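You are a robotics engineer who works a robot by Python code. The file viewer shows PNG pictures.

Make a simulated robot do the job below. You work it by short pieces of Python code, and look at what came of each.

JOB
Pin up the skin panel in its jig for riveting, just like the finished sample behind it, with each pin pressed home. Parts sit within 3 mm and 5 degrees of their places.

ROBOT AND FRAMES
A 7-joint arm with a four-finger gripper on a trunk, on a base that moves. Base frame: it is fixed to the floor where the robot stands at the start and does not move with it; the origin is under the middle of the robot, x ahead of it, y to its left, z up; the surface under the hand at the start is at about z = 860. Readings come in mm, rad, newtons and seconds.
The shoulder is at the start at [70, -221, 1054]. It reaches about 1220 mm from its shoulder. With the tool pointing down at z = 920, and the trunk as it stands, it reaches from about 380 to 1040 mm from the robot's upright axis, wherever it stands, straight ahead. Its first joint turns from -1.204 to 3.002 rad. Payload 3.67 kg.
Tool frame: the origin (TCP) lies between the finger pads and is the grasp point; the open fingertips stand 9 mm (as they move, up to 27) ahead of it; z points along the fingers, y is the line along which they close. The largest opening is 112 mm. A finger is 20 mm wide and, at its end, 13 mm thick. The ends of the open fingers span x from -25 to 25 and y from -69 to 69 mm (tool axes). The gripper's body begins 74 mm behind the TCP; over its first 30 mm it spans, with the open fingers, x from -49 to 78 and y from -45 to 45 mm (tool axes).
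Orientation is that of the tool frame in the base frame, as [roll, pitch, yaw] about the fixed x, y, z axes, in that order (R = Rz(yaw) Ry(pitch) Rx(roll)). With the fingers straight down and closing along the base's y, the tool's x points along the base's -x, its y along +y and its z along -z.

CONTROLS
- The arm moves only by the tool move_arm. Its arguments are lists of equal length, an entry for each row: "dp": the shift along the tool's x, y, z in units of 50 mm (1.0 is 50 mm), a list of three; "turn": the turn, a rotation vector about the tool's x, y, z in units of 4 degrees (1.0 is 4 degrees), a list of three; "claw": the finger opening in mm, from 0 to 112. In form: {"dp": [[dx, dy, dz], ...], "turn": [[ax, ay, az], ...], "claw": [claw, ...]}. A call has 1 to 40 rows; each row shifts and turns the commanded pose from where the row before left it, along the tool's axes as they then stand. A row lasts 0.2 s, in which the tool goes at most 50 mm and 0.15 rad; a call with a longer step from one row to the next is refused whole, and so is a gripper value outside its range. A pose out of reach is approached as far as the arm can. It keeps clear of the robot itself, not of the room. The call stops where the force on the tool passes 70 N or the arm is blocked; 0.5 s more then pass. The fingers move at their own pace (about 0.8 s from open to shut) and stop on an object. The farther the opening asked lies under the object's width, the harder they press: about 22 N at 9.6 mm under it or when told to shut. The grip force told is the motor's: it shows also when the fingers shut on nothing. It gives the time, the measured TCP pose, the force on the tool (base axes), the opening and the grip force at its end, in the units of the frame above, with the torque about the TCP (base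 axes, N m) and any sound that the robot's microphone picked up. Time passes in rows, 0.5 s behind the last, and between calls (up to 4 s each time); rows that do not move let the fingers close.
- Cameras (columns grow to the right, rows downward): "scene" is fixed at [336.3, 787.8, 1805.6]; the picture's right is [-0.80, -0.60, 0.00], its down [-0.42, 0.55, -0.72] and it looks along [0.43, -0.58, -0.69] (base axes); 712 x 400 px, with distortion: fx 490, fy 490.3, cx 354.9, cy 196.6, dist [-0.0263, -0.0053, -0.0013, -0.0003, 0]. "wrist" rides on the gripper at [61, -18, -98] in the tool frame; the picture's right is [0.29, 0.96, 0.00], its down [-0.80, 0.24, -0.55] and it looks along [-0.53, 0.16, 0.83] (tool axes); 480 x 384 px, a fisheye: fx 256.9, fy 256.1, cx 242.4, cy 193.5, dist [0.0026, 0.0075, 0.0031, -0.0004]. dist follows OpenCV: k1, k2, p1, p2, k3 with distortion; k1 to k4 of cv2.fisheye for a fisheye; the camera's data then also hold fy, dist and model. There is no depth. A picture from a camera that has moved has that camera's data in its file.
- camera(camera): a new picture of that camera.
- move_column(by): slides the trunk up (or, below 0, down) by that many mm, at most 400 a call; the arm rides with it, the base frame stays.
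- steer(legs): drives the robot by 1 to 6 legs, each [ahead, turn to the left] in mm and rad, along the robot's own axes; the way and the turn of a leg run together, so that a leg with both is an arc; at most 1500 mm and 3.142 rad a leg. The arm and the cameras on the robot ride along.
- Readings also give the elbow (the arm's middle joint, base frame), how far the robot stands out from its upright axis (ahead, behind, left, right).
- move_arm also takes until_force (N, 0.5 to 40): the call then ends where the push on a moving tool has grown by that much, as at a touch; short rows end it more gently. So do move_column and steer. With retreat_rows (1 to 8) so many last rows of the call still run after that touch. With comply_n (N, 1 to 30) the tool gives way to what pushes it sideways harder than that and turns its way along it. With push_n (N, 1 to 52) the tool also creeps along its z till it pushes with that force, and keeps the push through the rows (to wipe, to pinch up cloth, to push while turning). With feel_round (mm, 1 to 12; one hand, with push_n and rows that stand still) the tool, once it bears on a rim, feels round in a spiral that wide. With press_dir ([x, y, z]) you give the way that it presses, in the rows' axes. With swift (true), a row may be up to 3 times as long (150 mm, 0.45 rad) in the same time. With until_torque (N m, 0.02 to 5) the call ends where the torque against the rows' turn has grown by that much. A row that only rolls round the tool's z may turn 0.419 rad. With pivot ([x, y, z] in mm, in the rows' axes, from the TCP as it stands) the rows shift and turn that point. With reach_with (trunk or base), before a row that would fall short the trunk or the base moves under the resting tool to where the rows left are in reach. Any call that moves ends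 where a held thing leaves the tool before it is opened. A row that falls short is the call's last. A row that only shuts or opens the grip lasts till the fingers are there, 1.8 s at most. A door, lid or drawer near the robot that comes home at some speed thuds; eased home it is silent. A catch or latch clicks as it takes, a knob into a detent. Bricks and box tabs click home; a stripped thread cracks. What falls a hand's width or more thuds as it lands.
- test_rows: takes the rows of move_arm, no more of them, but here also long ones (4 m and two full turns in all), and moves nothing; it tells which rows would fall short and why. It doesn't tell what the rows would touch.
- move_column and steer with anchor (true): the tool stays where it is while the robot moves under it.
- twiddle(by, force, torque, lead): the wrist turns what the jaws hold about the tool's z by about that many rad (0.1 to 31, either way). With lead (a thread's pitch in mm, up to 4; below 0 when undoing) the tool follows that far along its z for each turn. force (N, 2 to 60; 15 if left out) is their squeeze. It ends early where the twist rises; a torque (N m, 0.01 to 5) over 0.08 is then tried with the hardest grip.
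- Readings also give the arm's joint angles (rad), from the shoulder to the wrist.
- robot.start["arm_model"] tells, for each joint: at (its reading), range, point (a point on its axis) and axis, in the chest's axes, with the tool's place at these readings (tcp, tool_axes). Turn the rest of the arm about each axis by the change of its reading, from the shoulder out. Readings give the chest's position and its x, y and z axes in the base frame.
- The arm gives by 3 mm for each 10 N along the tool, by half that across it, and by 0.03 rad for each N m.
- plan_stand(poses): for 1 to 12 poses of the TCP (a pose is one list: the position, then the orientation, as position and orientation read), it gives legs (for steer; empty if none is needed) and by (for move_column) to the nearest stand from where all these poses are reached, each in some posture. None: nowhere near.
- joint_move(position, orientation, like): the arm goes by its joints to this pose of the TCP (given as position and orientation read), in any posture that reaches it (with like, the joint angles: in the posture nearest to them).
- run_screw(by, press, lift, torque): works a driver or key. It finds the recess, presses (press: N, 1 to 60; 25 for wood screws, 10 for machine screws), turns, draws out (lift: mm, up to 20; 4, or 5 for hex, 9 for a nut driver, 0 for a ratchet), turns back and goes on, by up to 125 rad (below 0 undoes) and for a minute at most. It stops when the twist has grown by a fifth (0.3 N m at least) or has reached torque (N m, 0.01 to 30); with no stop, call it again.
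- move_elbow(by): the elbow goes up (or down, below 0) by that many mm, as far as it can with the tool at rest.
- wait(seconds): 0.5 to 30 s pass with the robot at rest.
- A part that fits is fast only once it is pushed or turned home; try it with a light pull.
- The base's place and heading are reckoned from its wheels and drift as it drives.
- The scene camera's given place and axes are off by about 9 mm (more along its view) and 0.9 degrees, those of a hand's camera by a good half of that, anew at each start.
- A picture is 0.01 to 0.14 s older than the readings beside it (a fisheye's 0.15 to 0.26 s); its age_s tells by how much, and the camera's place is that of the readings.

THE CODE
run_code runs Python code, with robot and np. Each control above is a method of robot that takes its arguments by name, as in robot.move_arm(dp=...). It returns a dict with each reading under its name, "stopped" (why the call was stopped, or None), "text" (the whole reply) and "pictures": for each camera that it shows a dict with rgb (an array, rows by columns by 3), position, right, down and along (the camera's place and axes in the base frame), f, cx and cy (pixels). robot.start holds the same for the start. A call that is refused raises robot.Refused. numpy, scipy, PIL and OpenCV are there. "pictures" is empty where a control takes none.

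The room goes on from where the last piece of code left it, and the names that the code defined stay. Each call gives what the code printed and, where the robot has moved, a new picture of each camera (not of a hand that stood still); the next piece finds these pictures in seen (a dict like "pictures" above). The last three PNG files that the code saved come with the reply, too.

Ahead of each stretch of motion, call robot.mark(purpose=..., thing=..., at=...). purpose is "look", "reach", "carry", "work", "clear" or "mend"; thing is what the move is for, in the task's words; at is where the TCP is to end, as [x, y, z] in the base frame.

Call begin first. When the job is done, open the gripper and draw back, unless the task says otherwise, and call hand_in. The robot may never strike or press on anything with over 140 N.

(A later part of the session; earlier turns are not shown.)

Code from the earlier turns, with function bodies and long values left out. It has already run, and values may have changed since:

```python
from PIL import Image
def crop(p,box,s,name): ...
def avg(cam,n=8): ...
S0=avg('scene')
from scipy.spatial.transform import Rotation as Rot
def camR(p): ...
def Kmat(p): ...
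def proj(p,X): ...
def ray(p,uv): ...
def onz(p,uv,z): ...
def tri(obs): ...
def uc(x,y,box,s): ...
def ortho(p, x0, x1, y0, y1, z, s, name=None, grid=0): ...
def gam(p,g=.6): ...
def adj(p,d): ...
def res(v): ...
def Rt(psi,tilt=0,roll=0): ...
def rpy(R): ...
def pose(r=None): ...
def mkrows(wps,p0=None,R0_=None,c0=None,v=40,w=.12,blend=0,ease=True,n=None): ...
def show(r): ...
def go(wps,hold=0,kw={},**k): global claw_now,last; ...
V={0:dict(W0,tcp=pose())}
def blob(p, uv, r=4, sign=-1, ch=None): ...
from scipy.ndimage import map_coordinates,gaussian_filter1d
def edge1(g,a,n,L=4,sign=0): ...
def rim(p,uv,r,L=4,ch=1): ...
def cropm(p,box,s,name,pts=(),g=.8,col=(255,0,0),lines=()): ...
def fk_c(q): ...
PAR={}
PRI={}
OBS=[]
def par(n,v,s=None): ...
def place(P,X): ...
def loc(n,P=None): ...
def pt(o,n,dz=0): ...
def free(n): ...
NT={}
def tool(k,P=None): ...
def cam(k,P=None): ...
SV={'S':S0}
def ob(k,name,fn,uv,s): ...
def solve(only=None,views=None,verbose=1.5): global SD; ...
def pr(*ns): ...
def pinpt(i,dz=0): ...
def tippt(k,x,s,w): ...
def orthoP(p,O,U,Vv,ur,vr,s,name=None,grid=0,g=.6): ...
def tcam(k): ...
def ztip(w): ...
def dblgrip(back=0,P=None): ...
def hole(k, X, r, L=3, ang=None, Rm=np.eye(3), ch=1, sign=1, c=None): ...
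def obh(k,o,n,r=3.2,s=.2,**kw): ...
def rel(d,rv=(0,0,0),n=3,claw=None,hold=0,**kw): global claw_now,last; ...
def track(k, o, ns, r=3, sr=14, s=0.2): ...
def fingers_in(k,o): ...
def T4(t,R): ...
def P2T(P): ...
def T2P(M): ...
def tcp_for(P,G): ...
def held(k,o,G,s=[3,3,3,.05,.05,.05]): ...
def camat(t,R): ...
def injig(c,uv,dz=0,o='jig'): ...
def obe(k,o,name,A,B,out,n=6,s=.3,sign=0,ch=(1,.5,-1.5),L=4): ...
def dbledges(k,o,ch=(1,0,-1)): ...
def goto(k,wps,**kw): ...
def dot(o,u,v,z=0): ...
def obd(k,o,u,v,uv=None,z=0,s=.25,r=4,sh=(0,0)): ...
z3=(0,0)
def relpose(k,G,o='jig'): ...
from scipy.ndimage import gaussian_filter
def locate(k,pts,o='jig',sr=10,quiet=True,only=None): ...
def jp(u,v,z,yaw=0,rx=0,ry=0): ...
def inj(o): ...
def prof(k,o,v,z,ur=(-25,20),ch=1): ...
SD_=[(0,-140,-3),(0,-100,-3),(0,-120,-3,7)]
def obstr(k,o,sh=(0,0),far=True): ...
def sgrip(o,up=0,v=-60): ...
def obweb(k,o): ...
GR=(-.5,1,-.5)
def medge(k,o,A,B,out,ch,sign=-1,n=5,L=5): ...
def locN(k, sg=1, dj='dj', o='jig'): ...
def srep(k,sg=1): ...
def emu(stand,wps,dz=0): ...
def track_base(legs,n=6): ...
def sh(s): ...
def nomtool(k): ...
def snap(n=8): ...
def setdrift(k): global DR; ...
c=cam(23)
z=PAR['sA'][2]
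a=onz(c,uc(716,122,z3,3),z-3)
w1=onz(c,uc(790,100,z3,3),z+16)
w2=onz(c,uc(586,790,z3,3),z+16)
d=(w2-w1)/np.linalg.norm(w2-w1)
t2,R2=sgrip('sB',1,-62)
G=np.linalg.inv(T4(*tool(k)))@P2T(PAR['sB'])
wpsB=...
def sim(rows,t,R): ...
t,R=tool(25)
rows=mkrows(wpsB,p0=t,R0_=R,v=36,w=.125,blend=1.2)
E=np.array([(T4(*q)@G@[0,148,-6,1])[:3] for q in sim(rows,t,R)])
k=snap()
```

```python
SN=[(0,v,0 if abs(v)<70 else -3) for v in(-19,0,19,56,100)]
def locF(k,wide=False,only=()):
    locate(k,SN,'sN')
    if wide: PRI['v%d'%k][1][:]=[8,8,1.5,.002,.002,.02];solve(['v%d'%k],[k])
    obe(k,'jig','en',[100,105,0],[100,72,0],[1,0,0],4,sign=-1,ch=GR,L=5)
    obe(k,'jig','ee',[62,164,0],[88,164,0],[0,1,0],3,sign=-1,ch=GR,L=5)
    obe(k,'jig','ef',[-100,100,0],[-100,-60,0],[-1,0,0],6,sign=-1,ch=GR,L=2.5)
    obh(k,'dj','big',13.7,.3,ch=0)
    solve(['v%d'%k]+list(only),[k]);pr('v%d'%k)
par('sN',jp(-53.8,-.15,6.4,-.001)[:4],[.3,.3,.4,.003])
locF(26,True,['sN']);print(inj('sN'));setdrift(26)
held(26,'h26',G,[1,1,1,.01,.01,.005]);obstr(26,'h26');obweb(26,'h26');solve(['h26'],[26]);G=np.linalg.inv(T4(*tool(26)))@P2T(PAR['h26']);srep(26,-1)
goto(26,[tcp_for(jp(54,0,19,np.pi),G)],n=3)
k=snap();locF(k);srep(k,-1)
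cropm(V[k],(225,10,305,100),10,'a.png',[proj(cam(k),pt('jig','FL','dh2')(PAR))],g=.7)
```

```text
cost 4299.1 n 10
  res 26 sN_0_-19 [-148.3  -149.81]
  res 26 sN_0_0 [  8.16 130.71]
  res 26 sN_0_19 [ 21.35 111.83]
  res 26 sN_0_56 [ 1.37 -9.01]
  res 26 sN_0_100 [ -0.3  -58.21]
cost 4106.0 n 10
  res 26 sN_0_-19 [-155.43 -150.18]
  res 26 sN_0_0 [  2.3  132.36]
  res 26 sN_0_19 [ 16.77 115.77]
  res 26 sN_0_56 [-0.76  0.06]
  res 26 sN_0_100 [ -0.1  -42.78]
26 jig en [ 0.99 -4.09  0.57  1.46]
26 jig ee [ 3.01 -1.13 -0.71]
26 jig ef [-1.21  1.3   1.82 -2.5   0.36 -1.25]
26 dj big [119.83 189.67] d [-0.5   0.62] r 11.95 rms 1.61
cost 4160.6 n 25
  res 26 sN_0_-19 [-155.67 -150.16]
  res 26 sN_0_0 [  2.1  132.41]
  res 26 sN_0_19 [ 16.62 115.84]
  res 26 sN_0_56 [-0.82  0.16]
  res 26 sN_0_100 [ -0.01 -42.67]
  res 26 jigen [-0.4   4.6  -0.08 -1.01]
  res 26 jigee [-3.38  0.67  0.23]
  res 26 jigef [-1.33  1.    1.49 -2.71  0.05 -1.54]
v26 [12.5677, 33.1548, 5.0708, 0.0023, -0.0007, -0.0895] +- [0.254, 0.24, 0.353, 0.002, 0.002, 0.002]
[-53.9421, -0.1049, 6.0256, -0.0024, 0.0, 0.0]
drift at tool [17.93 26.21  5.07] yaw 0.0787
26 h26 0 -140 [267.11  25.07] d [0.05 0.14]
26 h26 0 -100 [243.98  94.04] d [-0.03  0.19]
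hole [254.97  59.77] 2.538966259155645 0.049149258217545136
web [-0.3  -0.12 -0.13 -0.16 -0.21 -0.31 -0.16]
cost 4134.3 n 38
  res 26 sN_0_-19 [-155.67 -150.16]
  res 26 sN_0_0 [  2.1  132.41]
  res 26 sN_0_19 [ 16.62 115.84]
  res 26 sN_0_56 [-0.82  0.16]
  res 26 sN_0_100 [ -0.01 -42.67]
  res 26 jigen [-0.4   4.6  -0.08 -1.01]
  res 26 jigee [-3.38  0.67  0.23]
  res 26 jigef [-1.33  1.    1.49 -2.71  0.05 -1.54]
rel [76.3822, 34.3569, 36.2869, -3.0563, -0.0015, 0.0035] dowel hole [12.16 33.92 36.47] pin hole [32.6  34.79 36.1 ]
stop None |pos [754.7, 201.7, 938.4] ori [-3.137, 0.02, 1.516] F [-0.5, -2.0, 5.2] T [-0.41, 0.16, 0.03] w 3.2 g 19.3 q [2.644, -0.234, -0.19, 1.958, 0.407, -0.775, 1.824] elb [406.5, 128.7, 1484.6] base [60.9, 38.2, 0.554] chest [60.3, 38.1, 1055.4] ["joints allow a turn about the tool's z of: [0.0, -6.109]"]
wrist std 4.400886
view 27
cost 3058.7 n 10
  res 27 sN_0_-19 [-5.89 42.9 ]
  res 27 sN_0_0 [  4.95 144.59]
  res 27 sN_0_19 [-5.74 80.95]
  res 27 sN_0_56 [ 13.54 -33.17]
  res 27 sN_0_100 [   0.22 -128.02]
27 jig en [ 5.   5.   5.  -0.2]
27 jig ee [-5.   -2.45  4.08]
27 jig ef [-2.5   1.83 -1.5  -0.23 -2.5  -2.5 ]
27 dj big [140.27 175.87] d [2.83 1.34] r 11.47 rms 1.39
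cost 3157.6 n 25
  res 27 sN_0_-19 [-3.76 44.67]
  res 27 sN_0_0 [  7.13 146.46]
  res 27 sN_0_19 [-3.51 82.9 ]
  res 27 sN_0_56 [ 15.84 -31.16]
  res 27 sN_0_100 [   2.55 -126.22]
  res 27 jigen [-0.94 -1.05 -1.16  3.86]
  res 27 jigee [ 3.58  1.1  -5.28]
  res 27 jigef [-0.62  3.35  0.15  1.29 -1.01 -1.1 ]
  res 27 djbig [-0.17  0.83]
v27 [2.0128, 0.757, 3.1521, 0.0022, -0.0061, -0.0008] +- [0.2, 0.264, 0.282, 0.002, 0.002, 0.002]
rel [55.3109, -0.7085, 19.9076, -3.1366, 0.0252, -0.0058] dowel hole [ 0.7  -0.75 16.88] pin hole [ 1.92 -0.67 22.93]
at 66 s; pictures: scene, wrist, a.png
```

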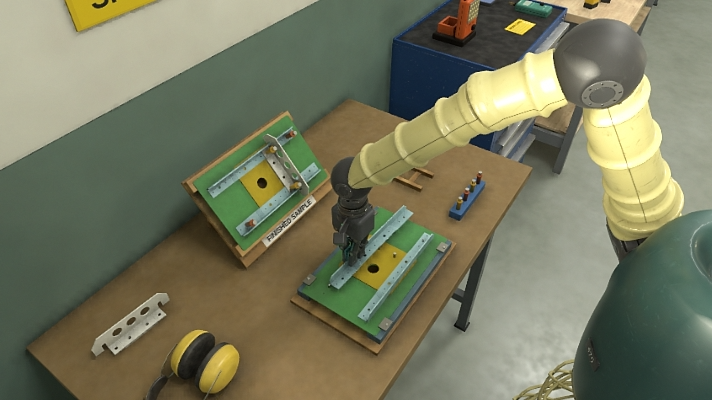

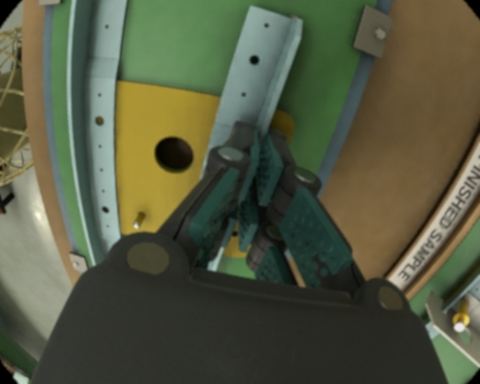

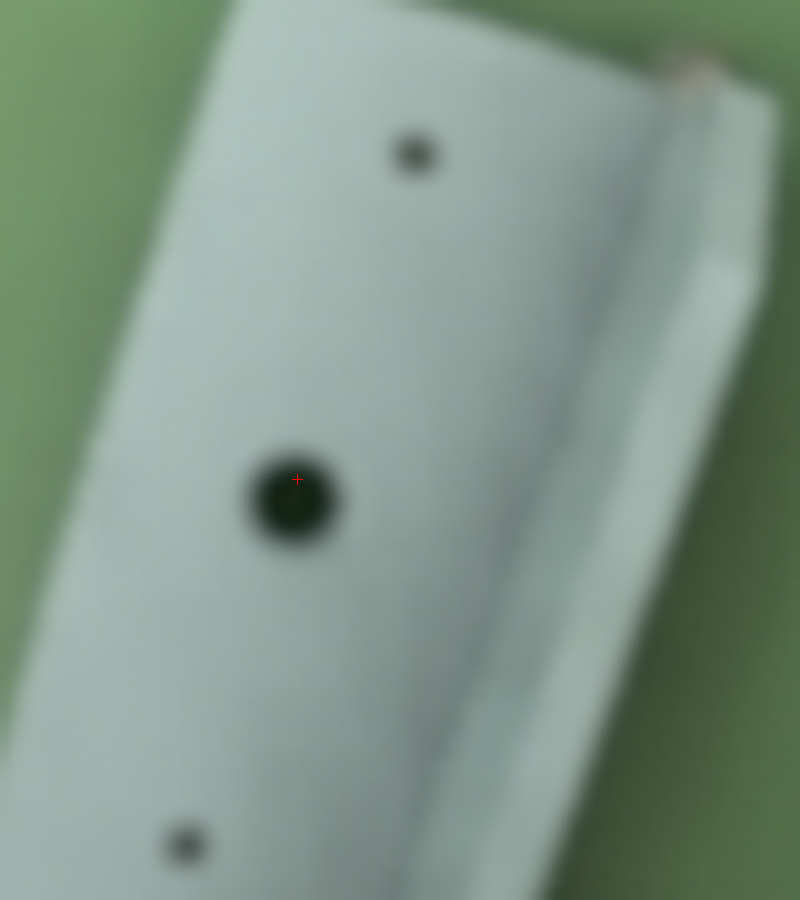

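```python
_blob=blob
def blob(p,uv,r=4,sign=-1,ch=None):
    q=_blob(p,uv,r,sign,ch)
    if np.linalg.norm(q-np.array(uv))>r+.5: raise ValueError('blob ran off %s -> %s'%(uv,q))
    return q
def spotmap(p,r=3.5):
    g=gaussian_filter(p['f32'].mean(2),.8);Y,X=np.mgrid[:g.shape[0],:g.shape[1]]
    return np.min([map_coordinates(g,[Y+r*np.sin(a),X+r*np.cos(a)],order=1,mode='nearest') for a in np.arange(0,6.28,.5236)],0)-g
def locate(k,pts,o='jig',sr=10,only=None,wide=False,tol=1.5):
    c=cam(k);D=np.clip(spotmap(c),0,25)
    from scipy.ndimage import maximum_filter
    Dm=maximum_filter(D,3)+.1*D
    U=np.array([proj(c,dot(o,*p[:3])(PAR)) for p in pts]);dy,dx=np.mgrid[-sr:sr+1,-sr:sr+1]
    sc=sum(np.sqrt(map_coordinates(Dm,[u[1]+dy,u[0]+dx],order=1)) for u in U);i=np.argmax(sc);s=np.array([dx.flat[i],dy.flat[i]]);print('shift',s)
    ey,ex=np.mgrid[-3:4,-3:4]
    for p,u in zip(pts,U):
        j=np.argmax(map_coordinates(D,[u[1]+s[1]+ey,u[0]+s[0]+ex],order=1))
        try: q=blob(V[k],u+s+[ex.flat[j],ey.flat[j]],p[3] if len(p)>3 else 3)
        except ValueError as e: print(p,e);continue
        ob(k,'%s_%d_%d'%(o,p[0],p[1]),dot(o,*p[:3]),q,.3 if len(p)<4 else .45)
    PRI['v%d'%k][1][:]=[8,8,1.5,.002,.002,.02] if wide else [1.2,1.2,1,.002,.002,.003]
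    solve(only or ['v%d'%k],[k]);gate(k,tol)
def gate(k,tol=1.5):
    c=cam(k);m=0;n=0
    for kk,name,fn,uv,s in OBS:
        if kk!=k: continue
        X=fn(PAR)
        if X.ndim==1: e=np.abs(proj(c,X)-uv).max()
        else:
            nn=np.cross(X[0]-c['position'],X[1]-c['position']);e=np.median(np.abs(np.atleast_1d(ray(c,uv)@nn)))/np.linalg.norm(nn)*c['f']
        m=max(m,e);n+=1
    assert m<tol and n>=3,'bad fit %.1f px, %d obs'%(m,n)
def reset(k):
    OBS[:]=[o for o in OBS if o[0]!=k];PAR.pop('v%d'%k,None);NT.pop(k,None)
reset(26);reset(27);DR=V[26]['DR'].copy()
par('sN',jp(-53.8,-.15,6.4,-.001)[:4],[.3,.3,.4,.003])
def locF(k,wide=False,only=()):
    locate(k,SN,'sN',wide=wide)
    obe(k,'jig','en',[100,105,0],[100,72,0],[1,0,0],4,sign=-1,ch=GR,L=5)
    if proj(cam(k),dot('jig',72,164)(PAR))[1]>5: obe(k,'jig','ee',[74,164,0],[90,164,0],[0,1,0],3,sign=-1,ch=GR,L=5)
    obe(k,'jig','ef',[-100,100,0],[-100,-60,0],[-1,0,0],6,sign=-1,ch=GR,L=2.5)
    obh(k,'dj','big',13.7,.3,ch=0)
    solve(['v%d'%k]+list(only),[k]);pr('v%d'%k);gate(k)
locF(26,True,['sN']);print(inj('sN'));setdrift(26)
held(26,'h26',G,[1,1,1,.01,.01,.005]);obstr(26,'h26');obweb(26,'h26');solve(['h26'],[26]);G=np.linalg.inv(T4(*tool(26)))@P2T(PAR['h26']);srep(26,-1)
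V[27]['DR']=DR.copy();locF(27);srep(27,-1)
held(27,'h27',G,[1,1,1,.01,.01,.005]);obstr(27,'h27');obweb(27,'h27')
cropm(V[27],(0,0,480,384),3,'a.png',[proj(cam(27),dot('sN',*p)(PAR)) for p in SN]+[proj(cam(27),pt('jig','FL','dh2')(PAR)),proj(cam(27),pt('jig','dN','dh')(PAR))])
```

```text
shift [4 3]
cost 0.4 n 10
26 jig en [-0.03 -0.13 -0.1   0.16]
26 jig ee [2.19 2.16 2.13]
26 jig ef [ 0.34  0.1   0.18  0.13  0.14 -0.05]
26 dj big [145.9  176.18] d [ 0.05 -0.63] r 13.25 rms 0.09
cost 3.1 n 25
v26 [-4.403, 0.5065, -1.3392, 0.0004, 0.0003, 0.0023] +- [0.202, 0.201, 0.246, 0.002, 0.002, 0.002]
[-53.7637, -0.4789, 6.3737, -0.0039, 0.0, 0.0]
drift at tool [ 0.96 -6.44 -1.34] yaw -0.0132
26 h26 0 -140 [267.11  25.07] d [ 0.13 -0.03]
26 h26 0 -100 [243.98  94.04] d [0.1  0.05]
hole [254.97  59.77] 2.539563624438369 0.049349564279096696
web [-0.2  -0.    0.02 -0.03 -0.   -0.09 -0.06]
cost 2.0 n 38
rel [53.1076, 2.9996, 29.7746, 3.1349, -0.0031, 0.0062] dowel hole [-0.09  3.   30.15] pin hole [-1.7  3.  29.4]
shift [-1  1]
cost 10.9 n 10
  res 27 sN_0_100 [-0.57 -0.49]
27 jig en [-1.6  -1.66 -1.75 -1.72]
27 jig ef [-0.51 -0.18  0.07  0.28  0.43  0.49]
27 dj big [173.24 155.06] d [-0.29 -0.29] r 13.37 rms 0.10
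cost 15.5 n 22
  res 27 sN_0_100 [-0.72 -0.07]
v27 [2.1161, 1.8852, 2.6588, -0.001, 0.0041, -0.0053] +- [0.157, 0.253, 0.211, 0.002, 0.002, 0.002]
rel [29.3133, -28.4883, 18.7222, 3.0591, 0.0147, -0.0018] dowel hole [-14.8  -28.91  16.96] pin hole [-34.57 -28.07  20.48]
27 h27 0 -140 [266.06  25.  ] d [-0.94 -0.1 ]
27 h27 0 -100 [243.19  94.08] d [-0.7   0.08]
hole [253.91  59.61] 2.3848136419302364 0.030644430775501767
web [0.29 0.36 0.48 0.62 0.78 0.93 0.19]
at 66 s; pictures: a.png
```

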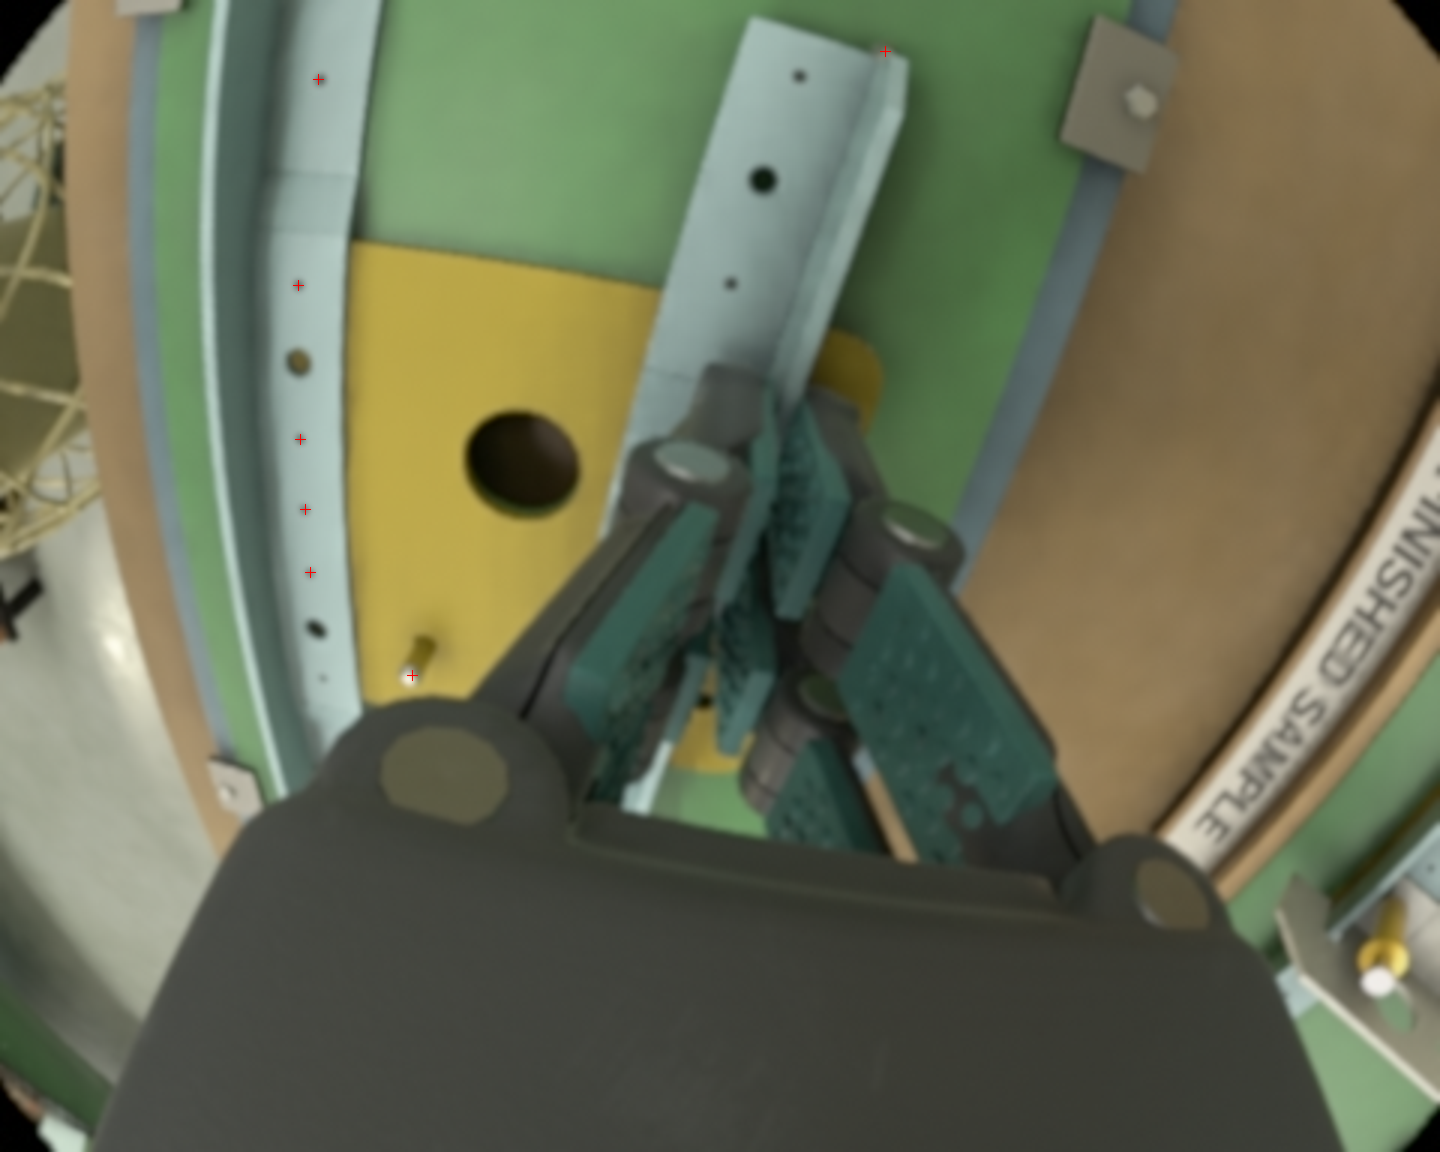

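```python
bad=P2T(np.array([76.3822,34.3569,36.2869,-3.0563,-.0015,.0035]));tg=P2T(np.array([54,0,19,np.pi,0,0]))
cmd=T2P(P2T(relpose(26,G))@np.linalg.inv(bad)@tg);print(np.round(cmd,4).tolist())
t,R=tcp_for(jp(*cmd),G)
robot.mark(purpose='mend',thing='second stringer',at=tcp_for(jp(54,0,21,np.pi),G)[0].tolist())
go([(t+[0,0,15],R),tcp_for(jp(51,-3,26,np.pi-.01),G),tcp_for(jp(54,0,21,np.pi),G)],p0=t,R0_=R,v=13,blend=.4)
k=snap();locF(k);srep(k,-1)
held(k,'h28',G,[1,1,1,.01,.01,.005]);obstr(k,'h28');obweb(k,'h28')
SV['S28']=avg('scene',4)
for v,z in((120,-3),(38,0),(-120,-3)):
    p=proj(cam('S28'),place(PAR['h28'],[0,v,z]));print('scene d',blob(SV['S28'],p,2)-p)
cropm(V[k],(225,10,305,100),10,'a.png',[proj(cam(k),pt('jig','FL','dh2')(PAR))],g=.7)
```

```text
[27.7111, -29.1272, 12.3652, 3.0496, -0.0019, 0.0026]
stop None |pos [776.5, 233.2, 943.9] ori [-3.135, 0.001, 1.605] F [0.0, 0.4, -0.2] T [0.07, 0.01, 0.01] w 3.2 g 18.9 q [2.611, -0.22, -0.168, 1.874, 0.387, -0.806, 1.784] elb [422.0, 132.6, 1477.0] base [60.9, 38.2, 0.554] chest [60.6, 38.0, 1055.4] ["joints allow a turn about the tool's z of: [0.0, -5.934]"]
wrist std 2.7042322
view 28
shift [0 1]
cost 0.4 n 10
28 jig en [ 0.32 -0.1  -0.03 -0.06]
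28 jig ef [ 0.06 -0.07 -0.09  0.04 -0.13 -0.  ]
28 dj big [140.83 176.98] d [ 0.08 -0.15] r 13.31 rms 0.10
cost 0.9 n 22
v28 [0.1018, 0.8383, -0.0883, -0.0001, 0.0, 0.0005] +- [0.168, 0.305, 0.239, 0.002, 0.002, 0.002]
rel [55.1395, 0.006, 21.1547, -3.1406, 0.0005, -0.0033] dowel hole [ 1.02  0.01 21.1 ] pin hole [ 1.25  0.01 21.21]
28 h28 0 -140 [265.86  26.16] d [-1.13  1.07]
28 h28 0 -100 [243.3   94.34] d [-0.59  0.34]
hole [253.84  60.15] 2.597640105332887 0.045916559690502595
web [-0.85 -0.61 -0.47 -0.07  1.19  1.26  0.18]
scene std 0.6186778
Traceback (most recent call last):
  File "code47", line 11, in <module>
    p=proj(cam('S28'),place(PAR['h28'],[0,v,z]));print('scene d',blob(SV['S28'],p,2)-p)
                                                                 ~~~~^^^^^^^^^^^^^^^
  File "code46", line 5, in blob
    if np.linalg.norm(q-np.array(uv))>r+.5: raise ValueError('blob ran off %s -> %s'%(uv,q))
                                            ^^^^^^^^^^^^^^^^^^^^^^^^^^^^^^^^^^^^^^^^^^^^^^^^
ValueError: blob ran off [385.27 218.46] -> [314.93 121.55]
at 68 s; pictures: scene, wrist
```

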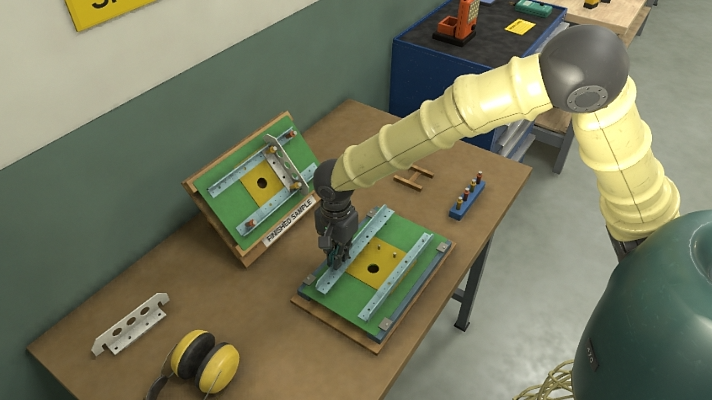

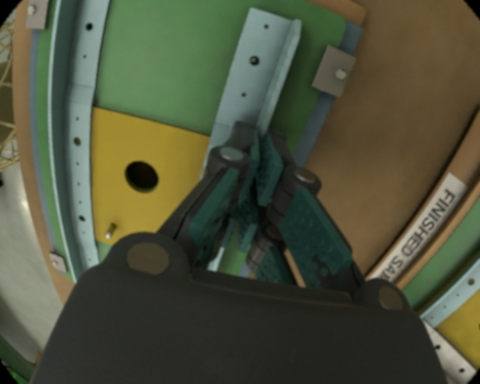

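```python
k=28
held(k,'h28',G,[2,2,4,.02,.06,.03])
obe(k,'h28','fl',[10.9,-143,-3],[10.9,-88,-3],[1,0,0],6,sign=-1,ch=(0,0,1))
obe(26,'h26','fl',[10.9,-143,-3],[10.9,-88,-3],[1,0,0],6,sign=-1,ch=(0,0,1))
solve(['h28'],[k]);pr('h28');print(inj('h28'))
c=cam('S28')
def slines(o): return [place(PAR[o],[[11,-148,-3],[11,-82,-3],[11,-68,0],[11,68,0],[11,82,-3],[11,148,-3],[-12,148,-3]]),place(PAR[o],[[-13.6,-138,16],[-13.6,138,16]])]
cropm(SV['S28'],(305,195,405,305),11,'b.png',[proj(c,place(PAR['h28'],[0,v,z])) for v,z in((120,-3),(38,0),(-120,-3),(-38,0))],lines=[proj(c,l) for l in slines('h28')])
cropm(V[k],(180,0,320,290),4,'a.png',[proj(cam(k),pt('jig','FL','dh2')(PAR))],g=.7);A_=np.array(Image.open('a.png'))
cropm(V[26],(180,0,320,290),4,'a.png',g=.7);Image.fromarray(np.hstack([np.array(Image.open('a.png')),A_])).save('a.png')
```

```text
28 h28 fl [0.77 0.8  0.82 0.79 0.68 0.71]
26 h26 fl [0.53 0.46 0.25 0.35 0.35 0.24]
cost 5.0 n 41
  res 28 h28web [ 0.09  0.01  0.03 -0.21 -0.3  -0.34  0.74]
h28 [765.016, 163.9419, 913.2907, -3.1233, 0.0255, -0.0241] +- [0.371, 0.164, 2.159, 0.003, 0.018, 0.01]
[55.144, -0.3822, 22.695, -3.1385, 0.0255, -0.0241]
at 68 s; pictures: b.png, a.png
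```

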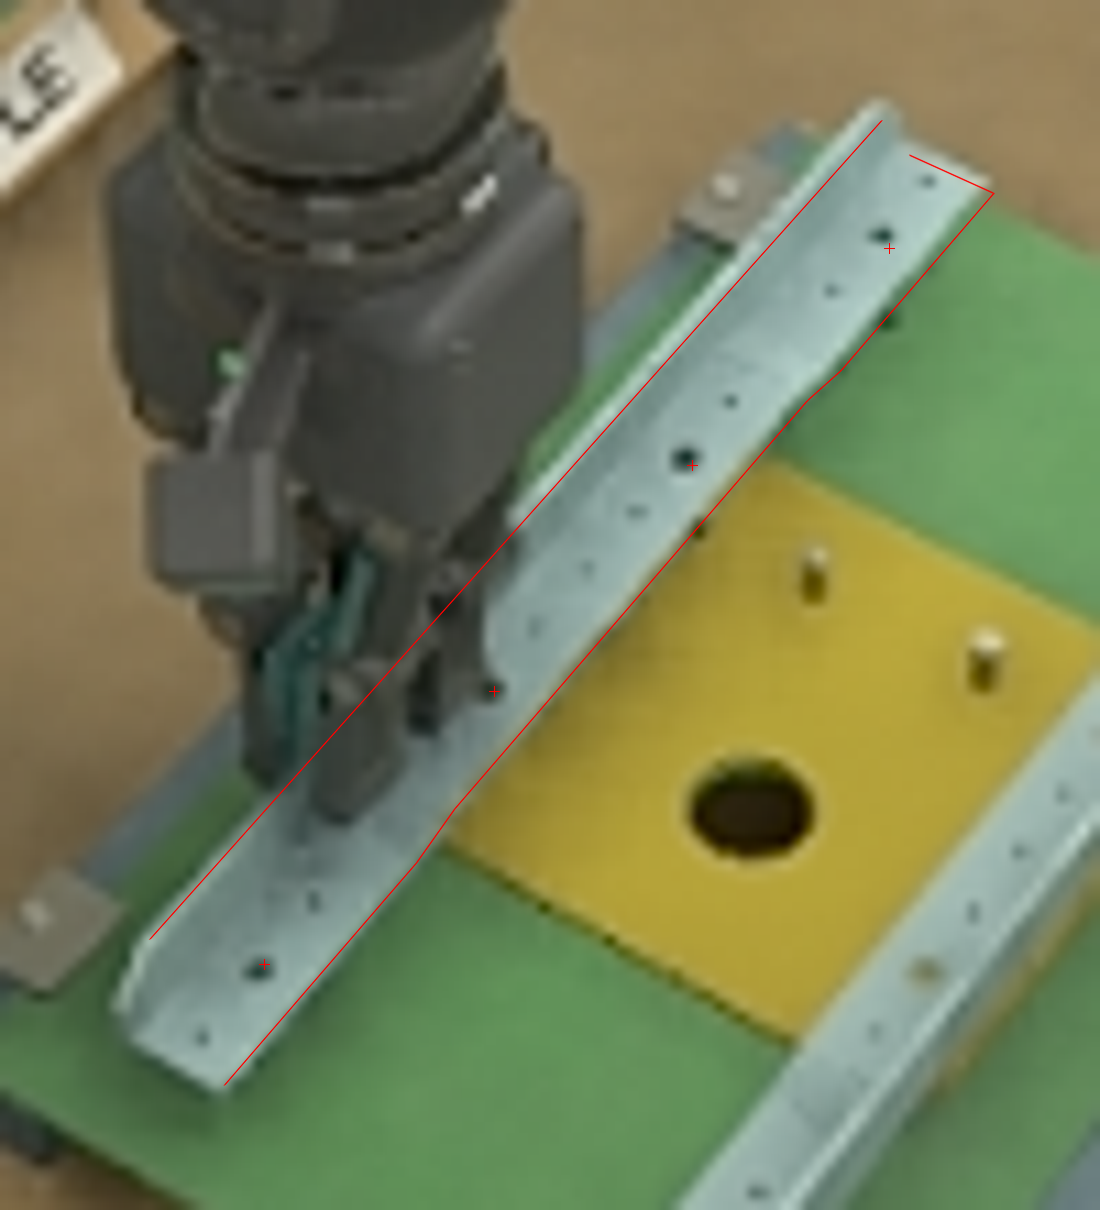

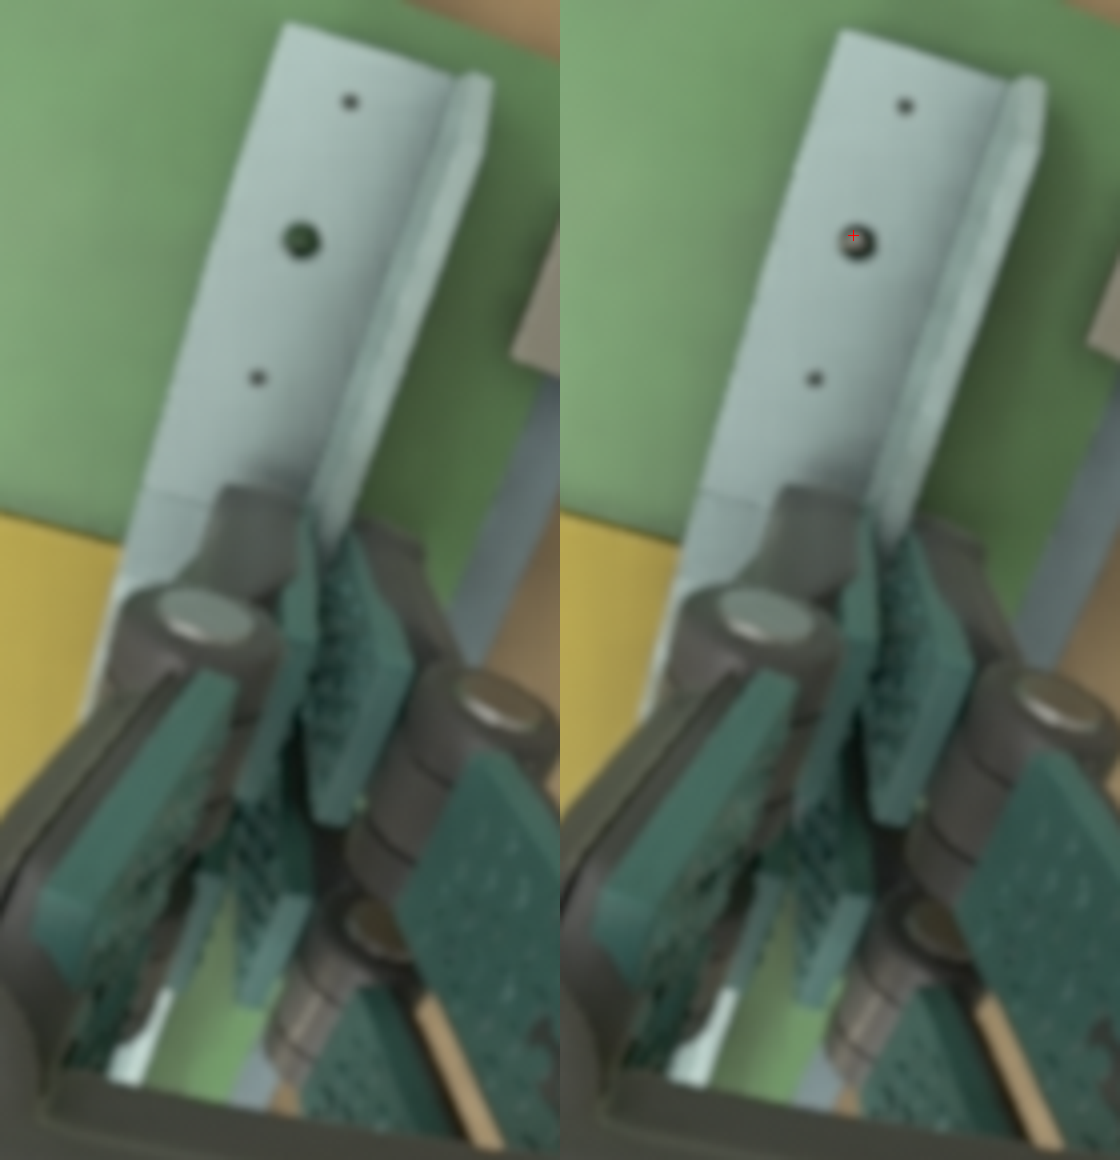

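```python
c=cam('S28');ds=[]
for v in(-140,-100,-56,-19,0,19,56,100,120,140):
    p=proj(c,dot('sN',0,v,0 if abs(v)<70 else -3)(PAR))
    try: ds.append(blob(SV['S28'],p,2)-p)
    except ValueError: pass
print(np.array(ds).T);off=np.median(ds,0)
for v,q in((140,(927,181)),(120,(881,236)),(100,(831,290)),(56,(731,401)),(38,(685,458)),(19,(636,512)),(0,(588,568)),(-100,(314,902)),(-120,(258,970)),(-140,(202,1037))):
    z=0 if abs(v)<70 else -3
    try: ob('S28','h%d'%v,dot('h28',0,v,z),blob(SV['S28'],uc(*q,(305,195),11),2)-off,.25)
    except ValueError as e: print(e)
OBS[:]=[o for o in OBS if o[1]!='h28fl']
solve(['h28'],[28,'S28']);pr('h28');print(inj('h28'))
G=np.linalg.inv(T4(*tool(28)))@P2T(PAR['h28']);srep(28,-1)
```

```text
[[-0.78 -0.35 -0.09 -0.15 -0.04 -0.01 -0.2  -0.06  0.07 -0.04]
 [ 1.09 -0.19 -0.14 -0.18 -0.24  0.03  0.02  0.15  0.12 -0.09]]
cost 24.6 n 55
  res 28 h28s-c [0.67 0.  ]
  res 28 h28web [-0.41 -0.35 -0.19 -0.3   0.7   0.68  1.79]
  res S28 h140 [ 0.5  -0.01]
  res S28 h0 [0.43 0.17]
h28 [765.6179, 164.1675, 914.5597, -3.1195, 0.0435, -0.0098] +- [0.159, 0.092, 0.324, 0.001, 0.003, 0.008]
[55.7492, -0.1657, 23.964, -3.1346, 0.0435, -0.0098]
rel [55.7492, -0.1657, 23.964, -3.1346, 0.0435, -0.0098] dowel hole [ 0.89 -0.28 18.75] pin hole [ 2.61 -0.05 29.18]
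at 68 s; pictures: none, as the robot has not moved
```

```python
robot.mark(purpose='carry',thing='second stringer',at=tcp_for(jp(54,0,6,np.pi),G)[0].tolist())
goto(28,[tcp_for(jp(54.15,0,17.5,np.pi+.0012),G)],n=3)
k=snap();locF(k);srep(k,-1)
def sceneS(k,o,zs=4):
    n='S%d'%k;SV[n]=avg('scene',4);c=cam(n)
    for v in(140,120,100,56,38,19,0,-100,-140):
        z=0 if abs(v)<70 else -3
        try: ob(n,'h%d'%v,dot(o,0,v,z),blob(SV[n],proj(c,dot(o,0,v,z)(PAR)),2)-off,.25)
        except ValueError as e: print(v,e)
    return n
held(k,'h29',G,[1,1,1,.005,.01,.005]);obd(k,'h29',0,-140,z=-3,r=5);obd(k,'h29',0,-100,z=-3,r=5);n=sceneS(k,'h29');solve(['h29'],[k,n]);print(inj('h29'))
cropm(V[k],(225,10,305,100),10,'a.png',[proj(cam(k),pt('jig','FL','dh2')(PAR))],g=.7)
```

```text
stop None |pos [772.7, 233.1, 941.1] ori [3.138, -0.042, 1.599] F [0.2, -0.1, -0.8] T [0.09, -0.02, -0.01] w 3.2 g 18.4 q [2.623, -0.195, -0.154, 1.901, 0.408, -0.761, 1.768] elb [428.3, 120.5, 1481.8] base [60.9, 38.2, 0.554] chest [60.5, 37.7, 1055.4] ["joints allow a turn about the tool's z of: [0.175, -5.934]"]
wrist std 4.2274933
view 29
shift [-2  0]
cost 2.7 n 10
29 jig en [0.92 0.64 0.67 0.31]
29 jig ef [ 0.43  0.31  0.17  0.07 -0.01 -0.09]
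29 dj big [140.22 183.92] d [0.17 0.03] r 13.30 rms 0.09
cost 4.0 n 22
v29 [1.4393, 0.4513, -0.0893, -0.0002, -0.0022, 0.0019] +- [0.163, 0.297, 0.235, 0.002, 0.002, 0.002]
rel [53.4439, 0.4527, 17.4338, 3.1399, 0.003, 0.0005] dowel hole [-0.35  0.45 17.08] pin hole [-0.76  0.45 17.79]
29 h29 0 -140 [265.87  26.16] d [0.09 0.04]
29 h29 0 -100 [243.32  94.3 ] d [-0.33  0.15]
scene std 0.61911356
140 blob ran off [389.96 215.17] -> [387.92 210.24]
cost 5.8 n 42
[53.5039, 0.416, 17.6929, 3.1406, 0.0054, 0.0004]
at 69 s; pictures: scene, wrist, a.png
```

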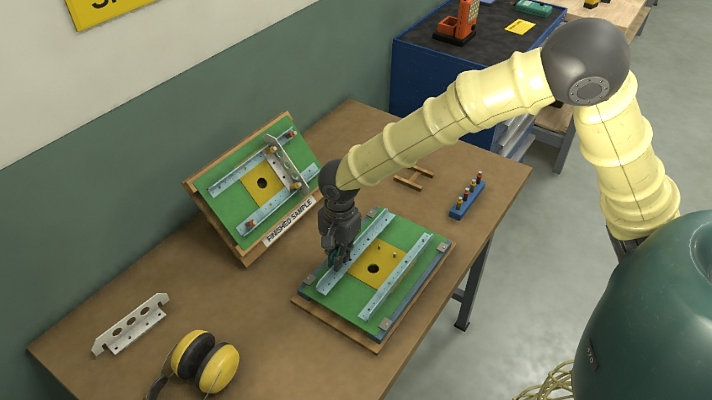

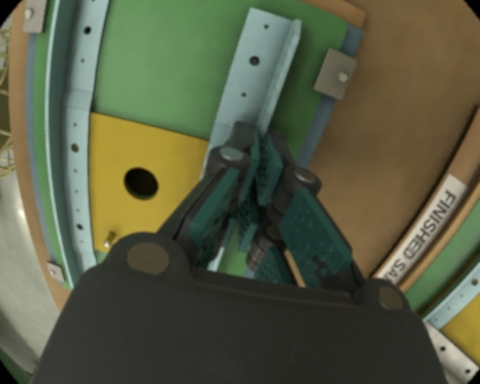

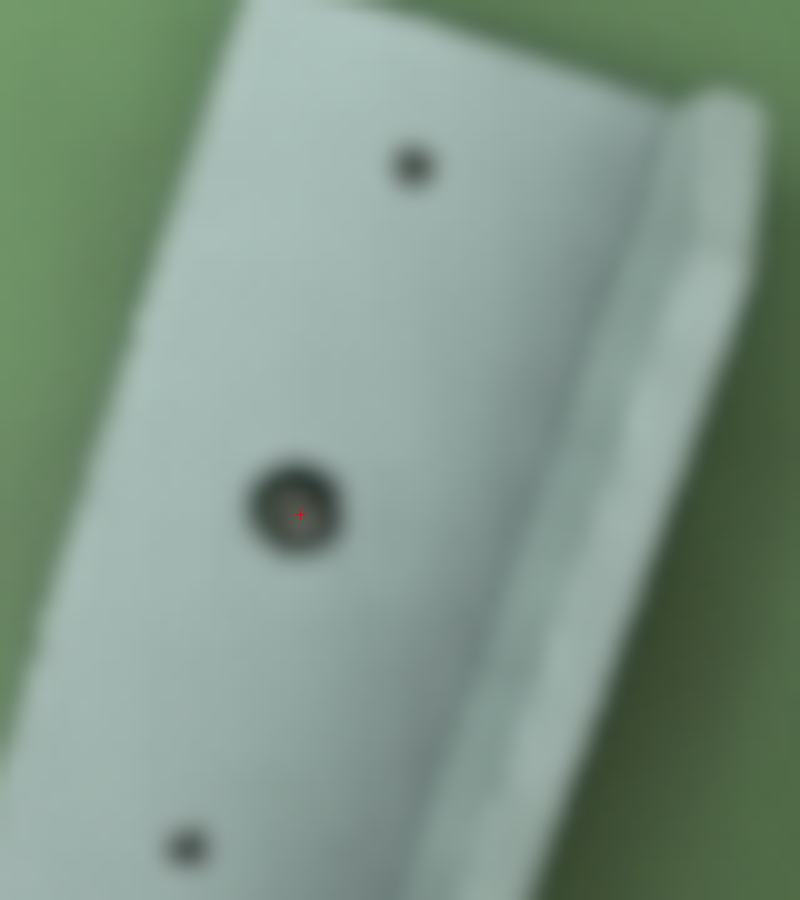

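```python
G=np.linalg.inv(T4(*tool(29)))@P2T(PAR['h29'])
goto(29,[tcp_for(jp(53.9,0.1,15,np.pi),G),tcp_for(jp(53.9,.1,2.5,np.pi),G)],n=8,ease=False,kw=dict(until_force=5))
k=snap();locF(k);srep(k,-1)
held(k,'h30',G,[1,1,.3,.005,.002,.005]);obd(k,'h30',0,-140,z=-3,r=5);obd(k,'h30',0,-100,z=-3,r=5);n=sceneS(k,'h30');solve(['h30'],[k,n]);print(inj('h30'))
crop(gam(SV[n],.8),(305,195,405,305),11,'b.png')
```

```text
stop stopped in row 8: the force on the tool changed by as much as was asked; the commanded pose now lies on the row's line, as far along as the tool got |pos [775.6, 232.8, 930.0] ori [3.136, -0.044, 1.596] F [-0.1, -0.9, 0.7] T [0.25, 0.03, 0.05] w 3.2 g 19.3 q [2.608, -0.188, -0.152, 1.904, 0.415, -0.738, 1.759] elb [435.5, 117.9, 1476.9] base [60.9, 38.2, 0.554] chest [60.3, 38.0, 1055.3] ["joints allow a turn about the tool's z of: [0.175, -5.934]", "stopped in row 8: the force on the tool changed by as much as was asked; the commanded pose now lies on the row's line, as far along as the tool got"]
wrist std 2.4444282
view 30
shift [-1  0]
cost 0.8 n 10
30 jig en [0.69 0.69 0.49 0.22]
30 jig ef [ 0.03 -0.07  0.07  0.09  0.23  0.07]
30 dj big [133.51 190.57] d [ 0.14 -0.04] r 13.35 rms 0.05
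cost 1.6 n 22
v30 [0.4086, -0.2082, -0.6002, -0.0001, -0.0001, -0.0026] +- [0.145, 0.282, 0.219, 0.002, 0.002, 0.002]
rel [54.5891, -0.349, 6.1245, -3.1398, 0.0007, 0.0014] dowel hole [ 0.37 -0.35  6.04] pin hole [ 0.81 -0.35  6.21]
30 h30 0 -140 [266.    26.21] d [0.35 0.02]
30 h30 0 -100 [243.45  94.31] d [-0.14  0.08]
scene std 0.61909544
cost 4.8 n 44
[54.5368, -0.335, 6.134, -3.1409, 0.0004, 0.0013]
at 71 s; pictures: scene, wrist, b.png
```

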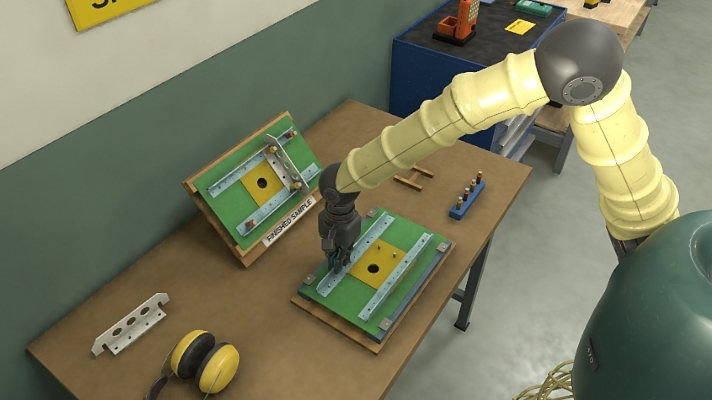

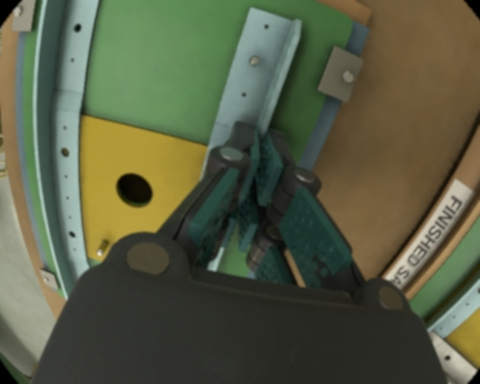

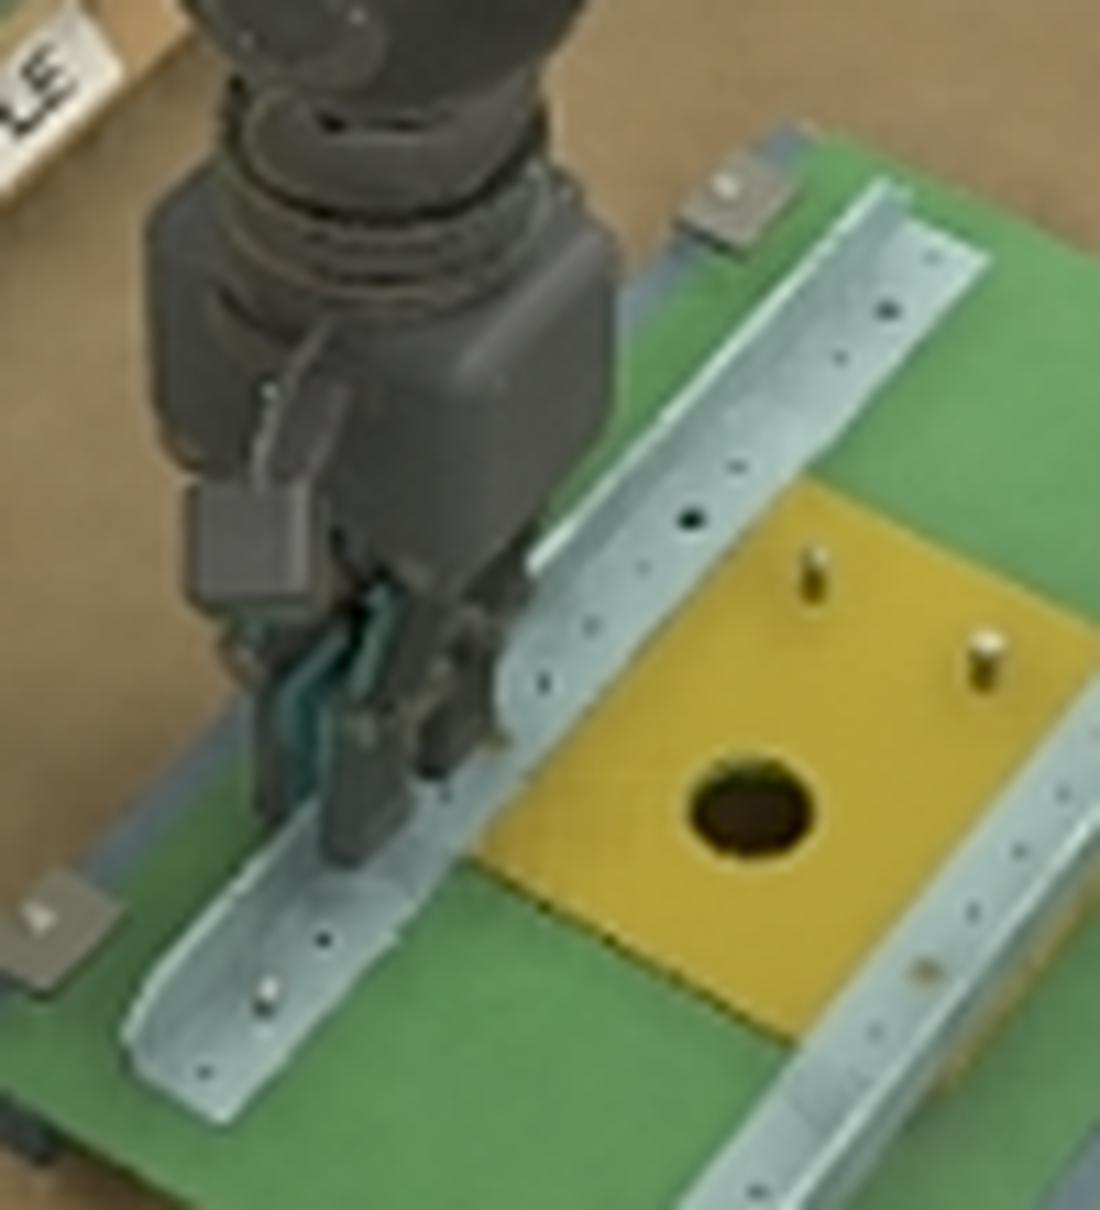

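```python
par('sF',PAR['h30'][:4],[.5,.5,.4,.004])
br=(70,270);c=cam('S')
par('rib',[1010,605,858.5,1.5],[40,40,1,.3])
for u,q in((54,(323,546)),(22,(418,472)),(-22,(540,377)),(-54,(626,312))): ob('S','rib%d'%u,dot('rib',u,-38),blob(S0,uc(*q,br,7),2),.3)
par('smp',[1080,170,950,0,0,-.8],[60,60,60,.1,.1,.5]);ba=(170,100);bz=(245,115)
for X,q in(((-54,-120,3),uc(773,670,bz,12)),((-54,38,6),uc(603,627,ba,6)),((54,38,6),uc(449,411,ba,6)),((54,120,3),uc(296,524,ba,6)),((0,20,3),uc(552,497,ba,6)),((22,-38,9),uc(348,574,bz,12)),((-22,-38,9),uc(468,745,bz,12)),((-54,140,3),uc(424,777,ba,6))):
    ob('S','smp%d_%d'%X[:2],dot('smp',*X),q,.4)
for k,X,q in((20,(-54,-120,3),(173,598)),(20,(-54,-140,3),(165,550)),(20,(-54,-100,3),(181,643)),(22,(-54,-120,3),(321,598)),(22,(-54,-140,3),(319,544)),(22,(-54,-100,3),(325,648)),(26,(-54,38,6),(1393,823)),(26,(-22,-38,9),(1302,1017)),(26,(22,-38,9),(1373,1085))):
    ob(k,'smp%d_%d'%X[:2],dot('smp',*X),uc(*q,z3,3),.6)
par('rg',[-58,42,80],10)  # web middle v, top z, half length of the top edge
def rp(o,s): return lambda P:place(P[o],[s*P['rg'][2],P['rg'][0],P['rg'][1]])
ob('S','rt1',rp('rib',1),uc(186,484,br,7),.5);ob('S','rt2',rp('rib',-1),uc(610,163,br,7),.5)
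ob('S','rt3',rp('smp',1),uc(366,283,bz,12),.5);ob('S','rt4',rp('smp',-1),uc(762,866,bz,12),.5)
ob(22,'rt3',rp('smp',1),uc(52,1015,z3,3),1);ob(27,'rt4',rp('smp',-1),uc(1305,979,z3,3),1)
par('ph',[45,50],20)
def pp(u,v,i): return lambda P:place(P['smp'],[u,v,P['ph'][i]])
ob('S','c1',pp(54,-120,0),uc(601,213,bz,12),.4);ob('S','c2',pp(-54,120,0),uc(506,733,ba,6),.4);ob('S','b1',pp(54,-38,1),uc(360,400,bz,12),.4);ob('S','b2',pp(-54,-38,1),uc(656,833,bz,12),.4);ob(27,'b2',pp(-54,-38,1),uc(1377,982,z3,3),.7);ob(22,'c1',pp(54,-120,0),uc(12,831,z3,3),1)
solve(['rib','smp','rg','ph'],['S',20,22,26,27],3);pr('rib','smp','rg','ph','rack')
cropm(V[27],(420,280,480,365),12,'a.png');cropm(V[21],(390,10,480,160),8,'b.png');cropm(V[2],(385,140,480,330),7,'c.png')
```

```text
cost 86.7 n 201
  res 27 h27_0_-140 [0.94 0.1 ]
  res 27 h27s-c [1.26 0.15]
  res 26 smp-54_38 [ 1.98 -0.73]
  res 26 smp-22_-38 [ 2.27 -0.11]
  res 26 smp22_-38 [ 2.91 -0.15]
  res 27 b2 [ 2.35 -0.32]
rib [1005.3228, 605.5163, 858.3754, 1.5111] +- [0.85, 0.499, 0.987, 0.008]
smp [1043.6767, 168.5617, 991.0628, 0.0154, -0.0158, -0.8746] +- [0.428, 0.396, 0.417, 0.003, 0.006, 0.006]
rg [-52.8944, 50.4361, 73.9153] +- [0.795, 0.933, 0.494]
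ph [41.98, 49.8006] +- [0.996, 0.949]
rack [645.5738, -187.4328, 918.4879, 0.0172] +- 0
at 71 s; pictures: a.png, b.png, c.png
```

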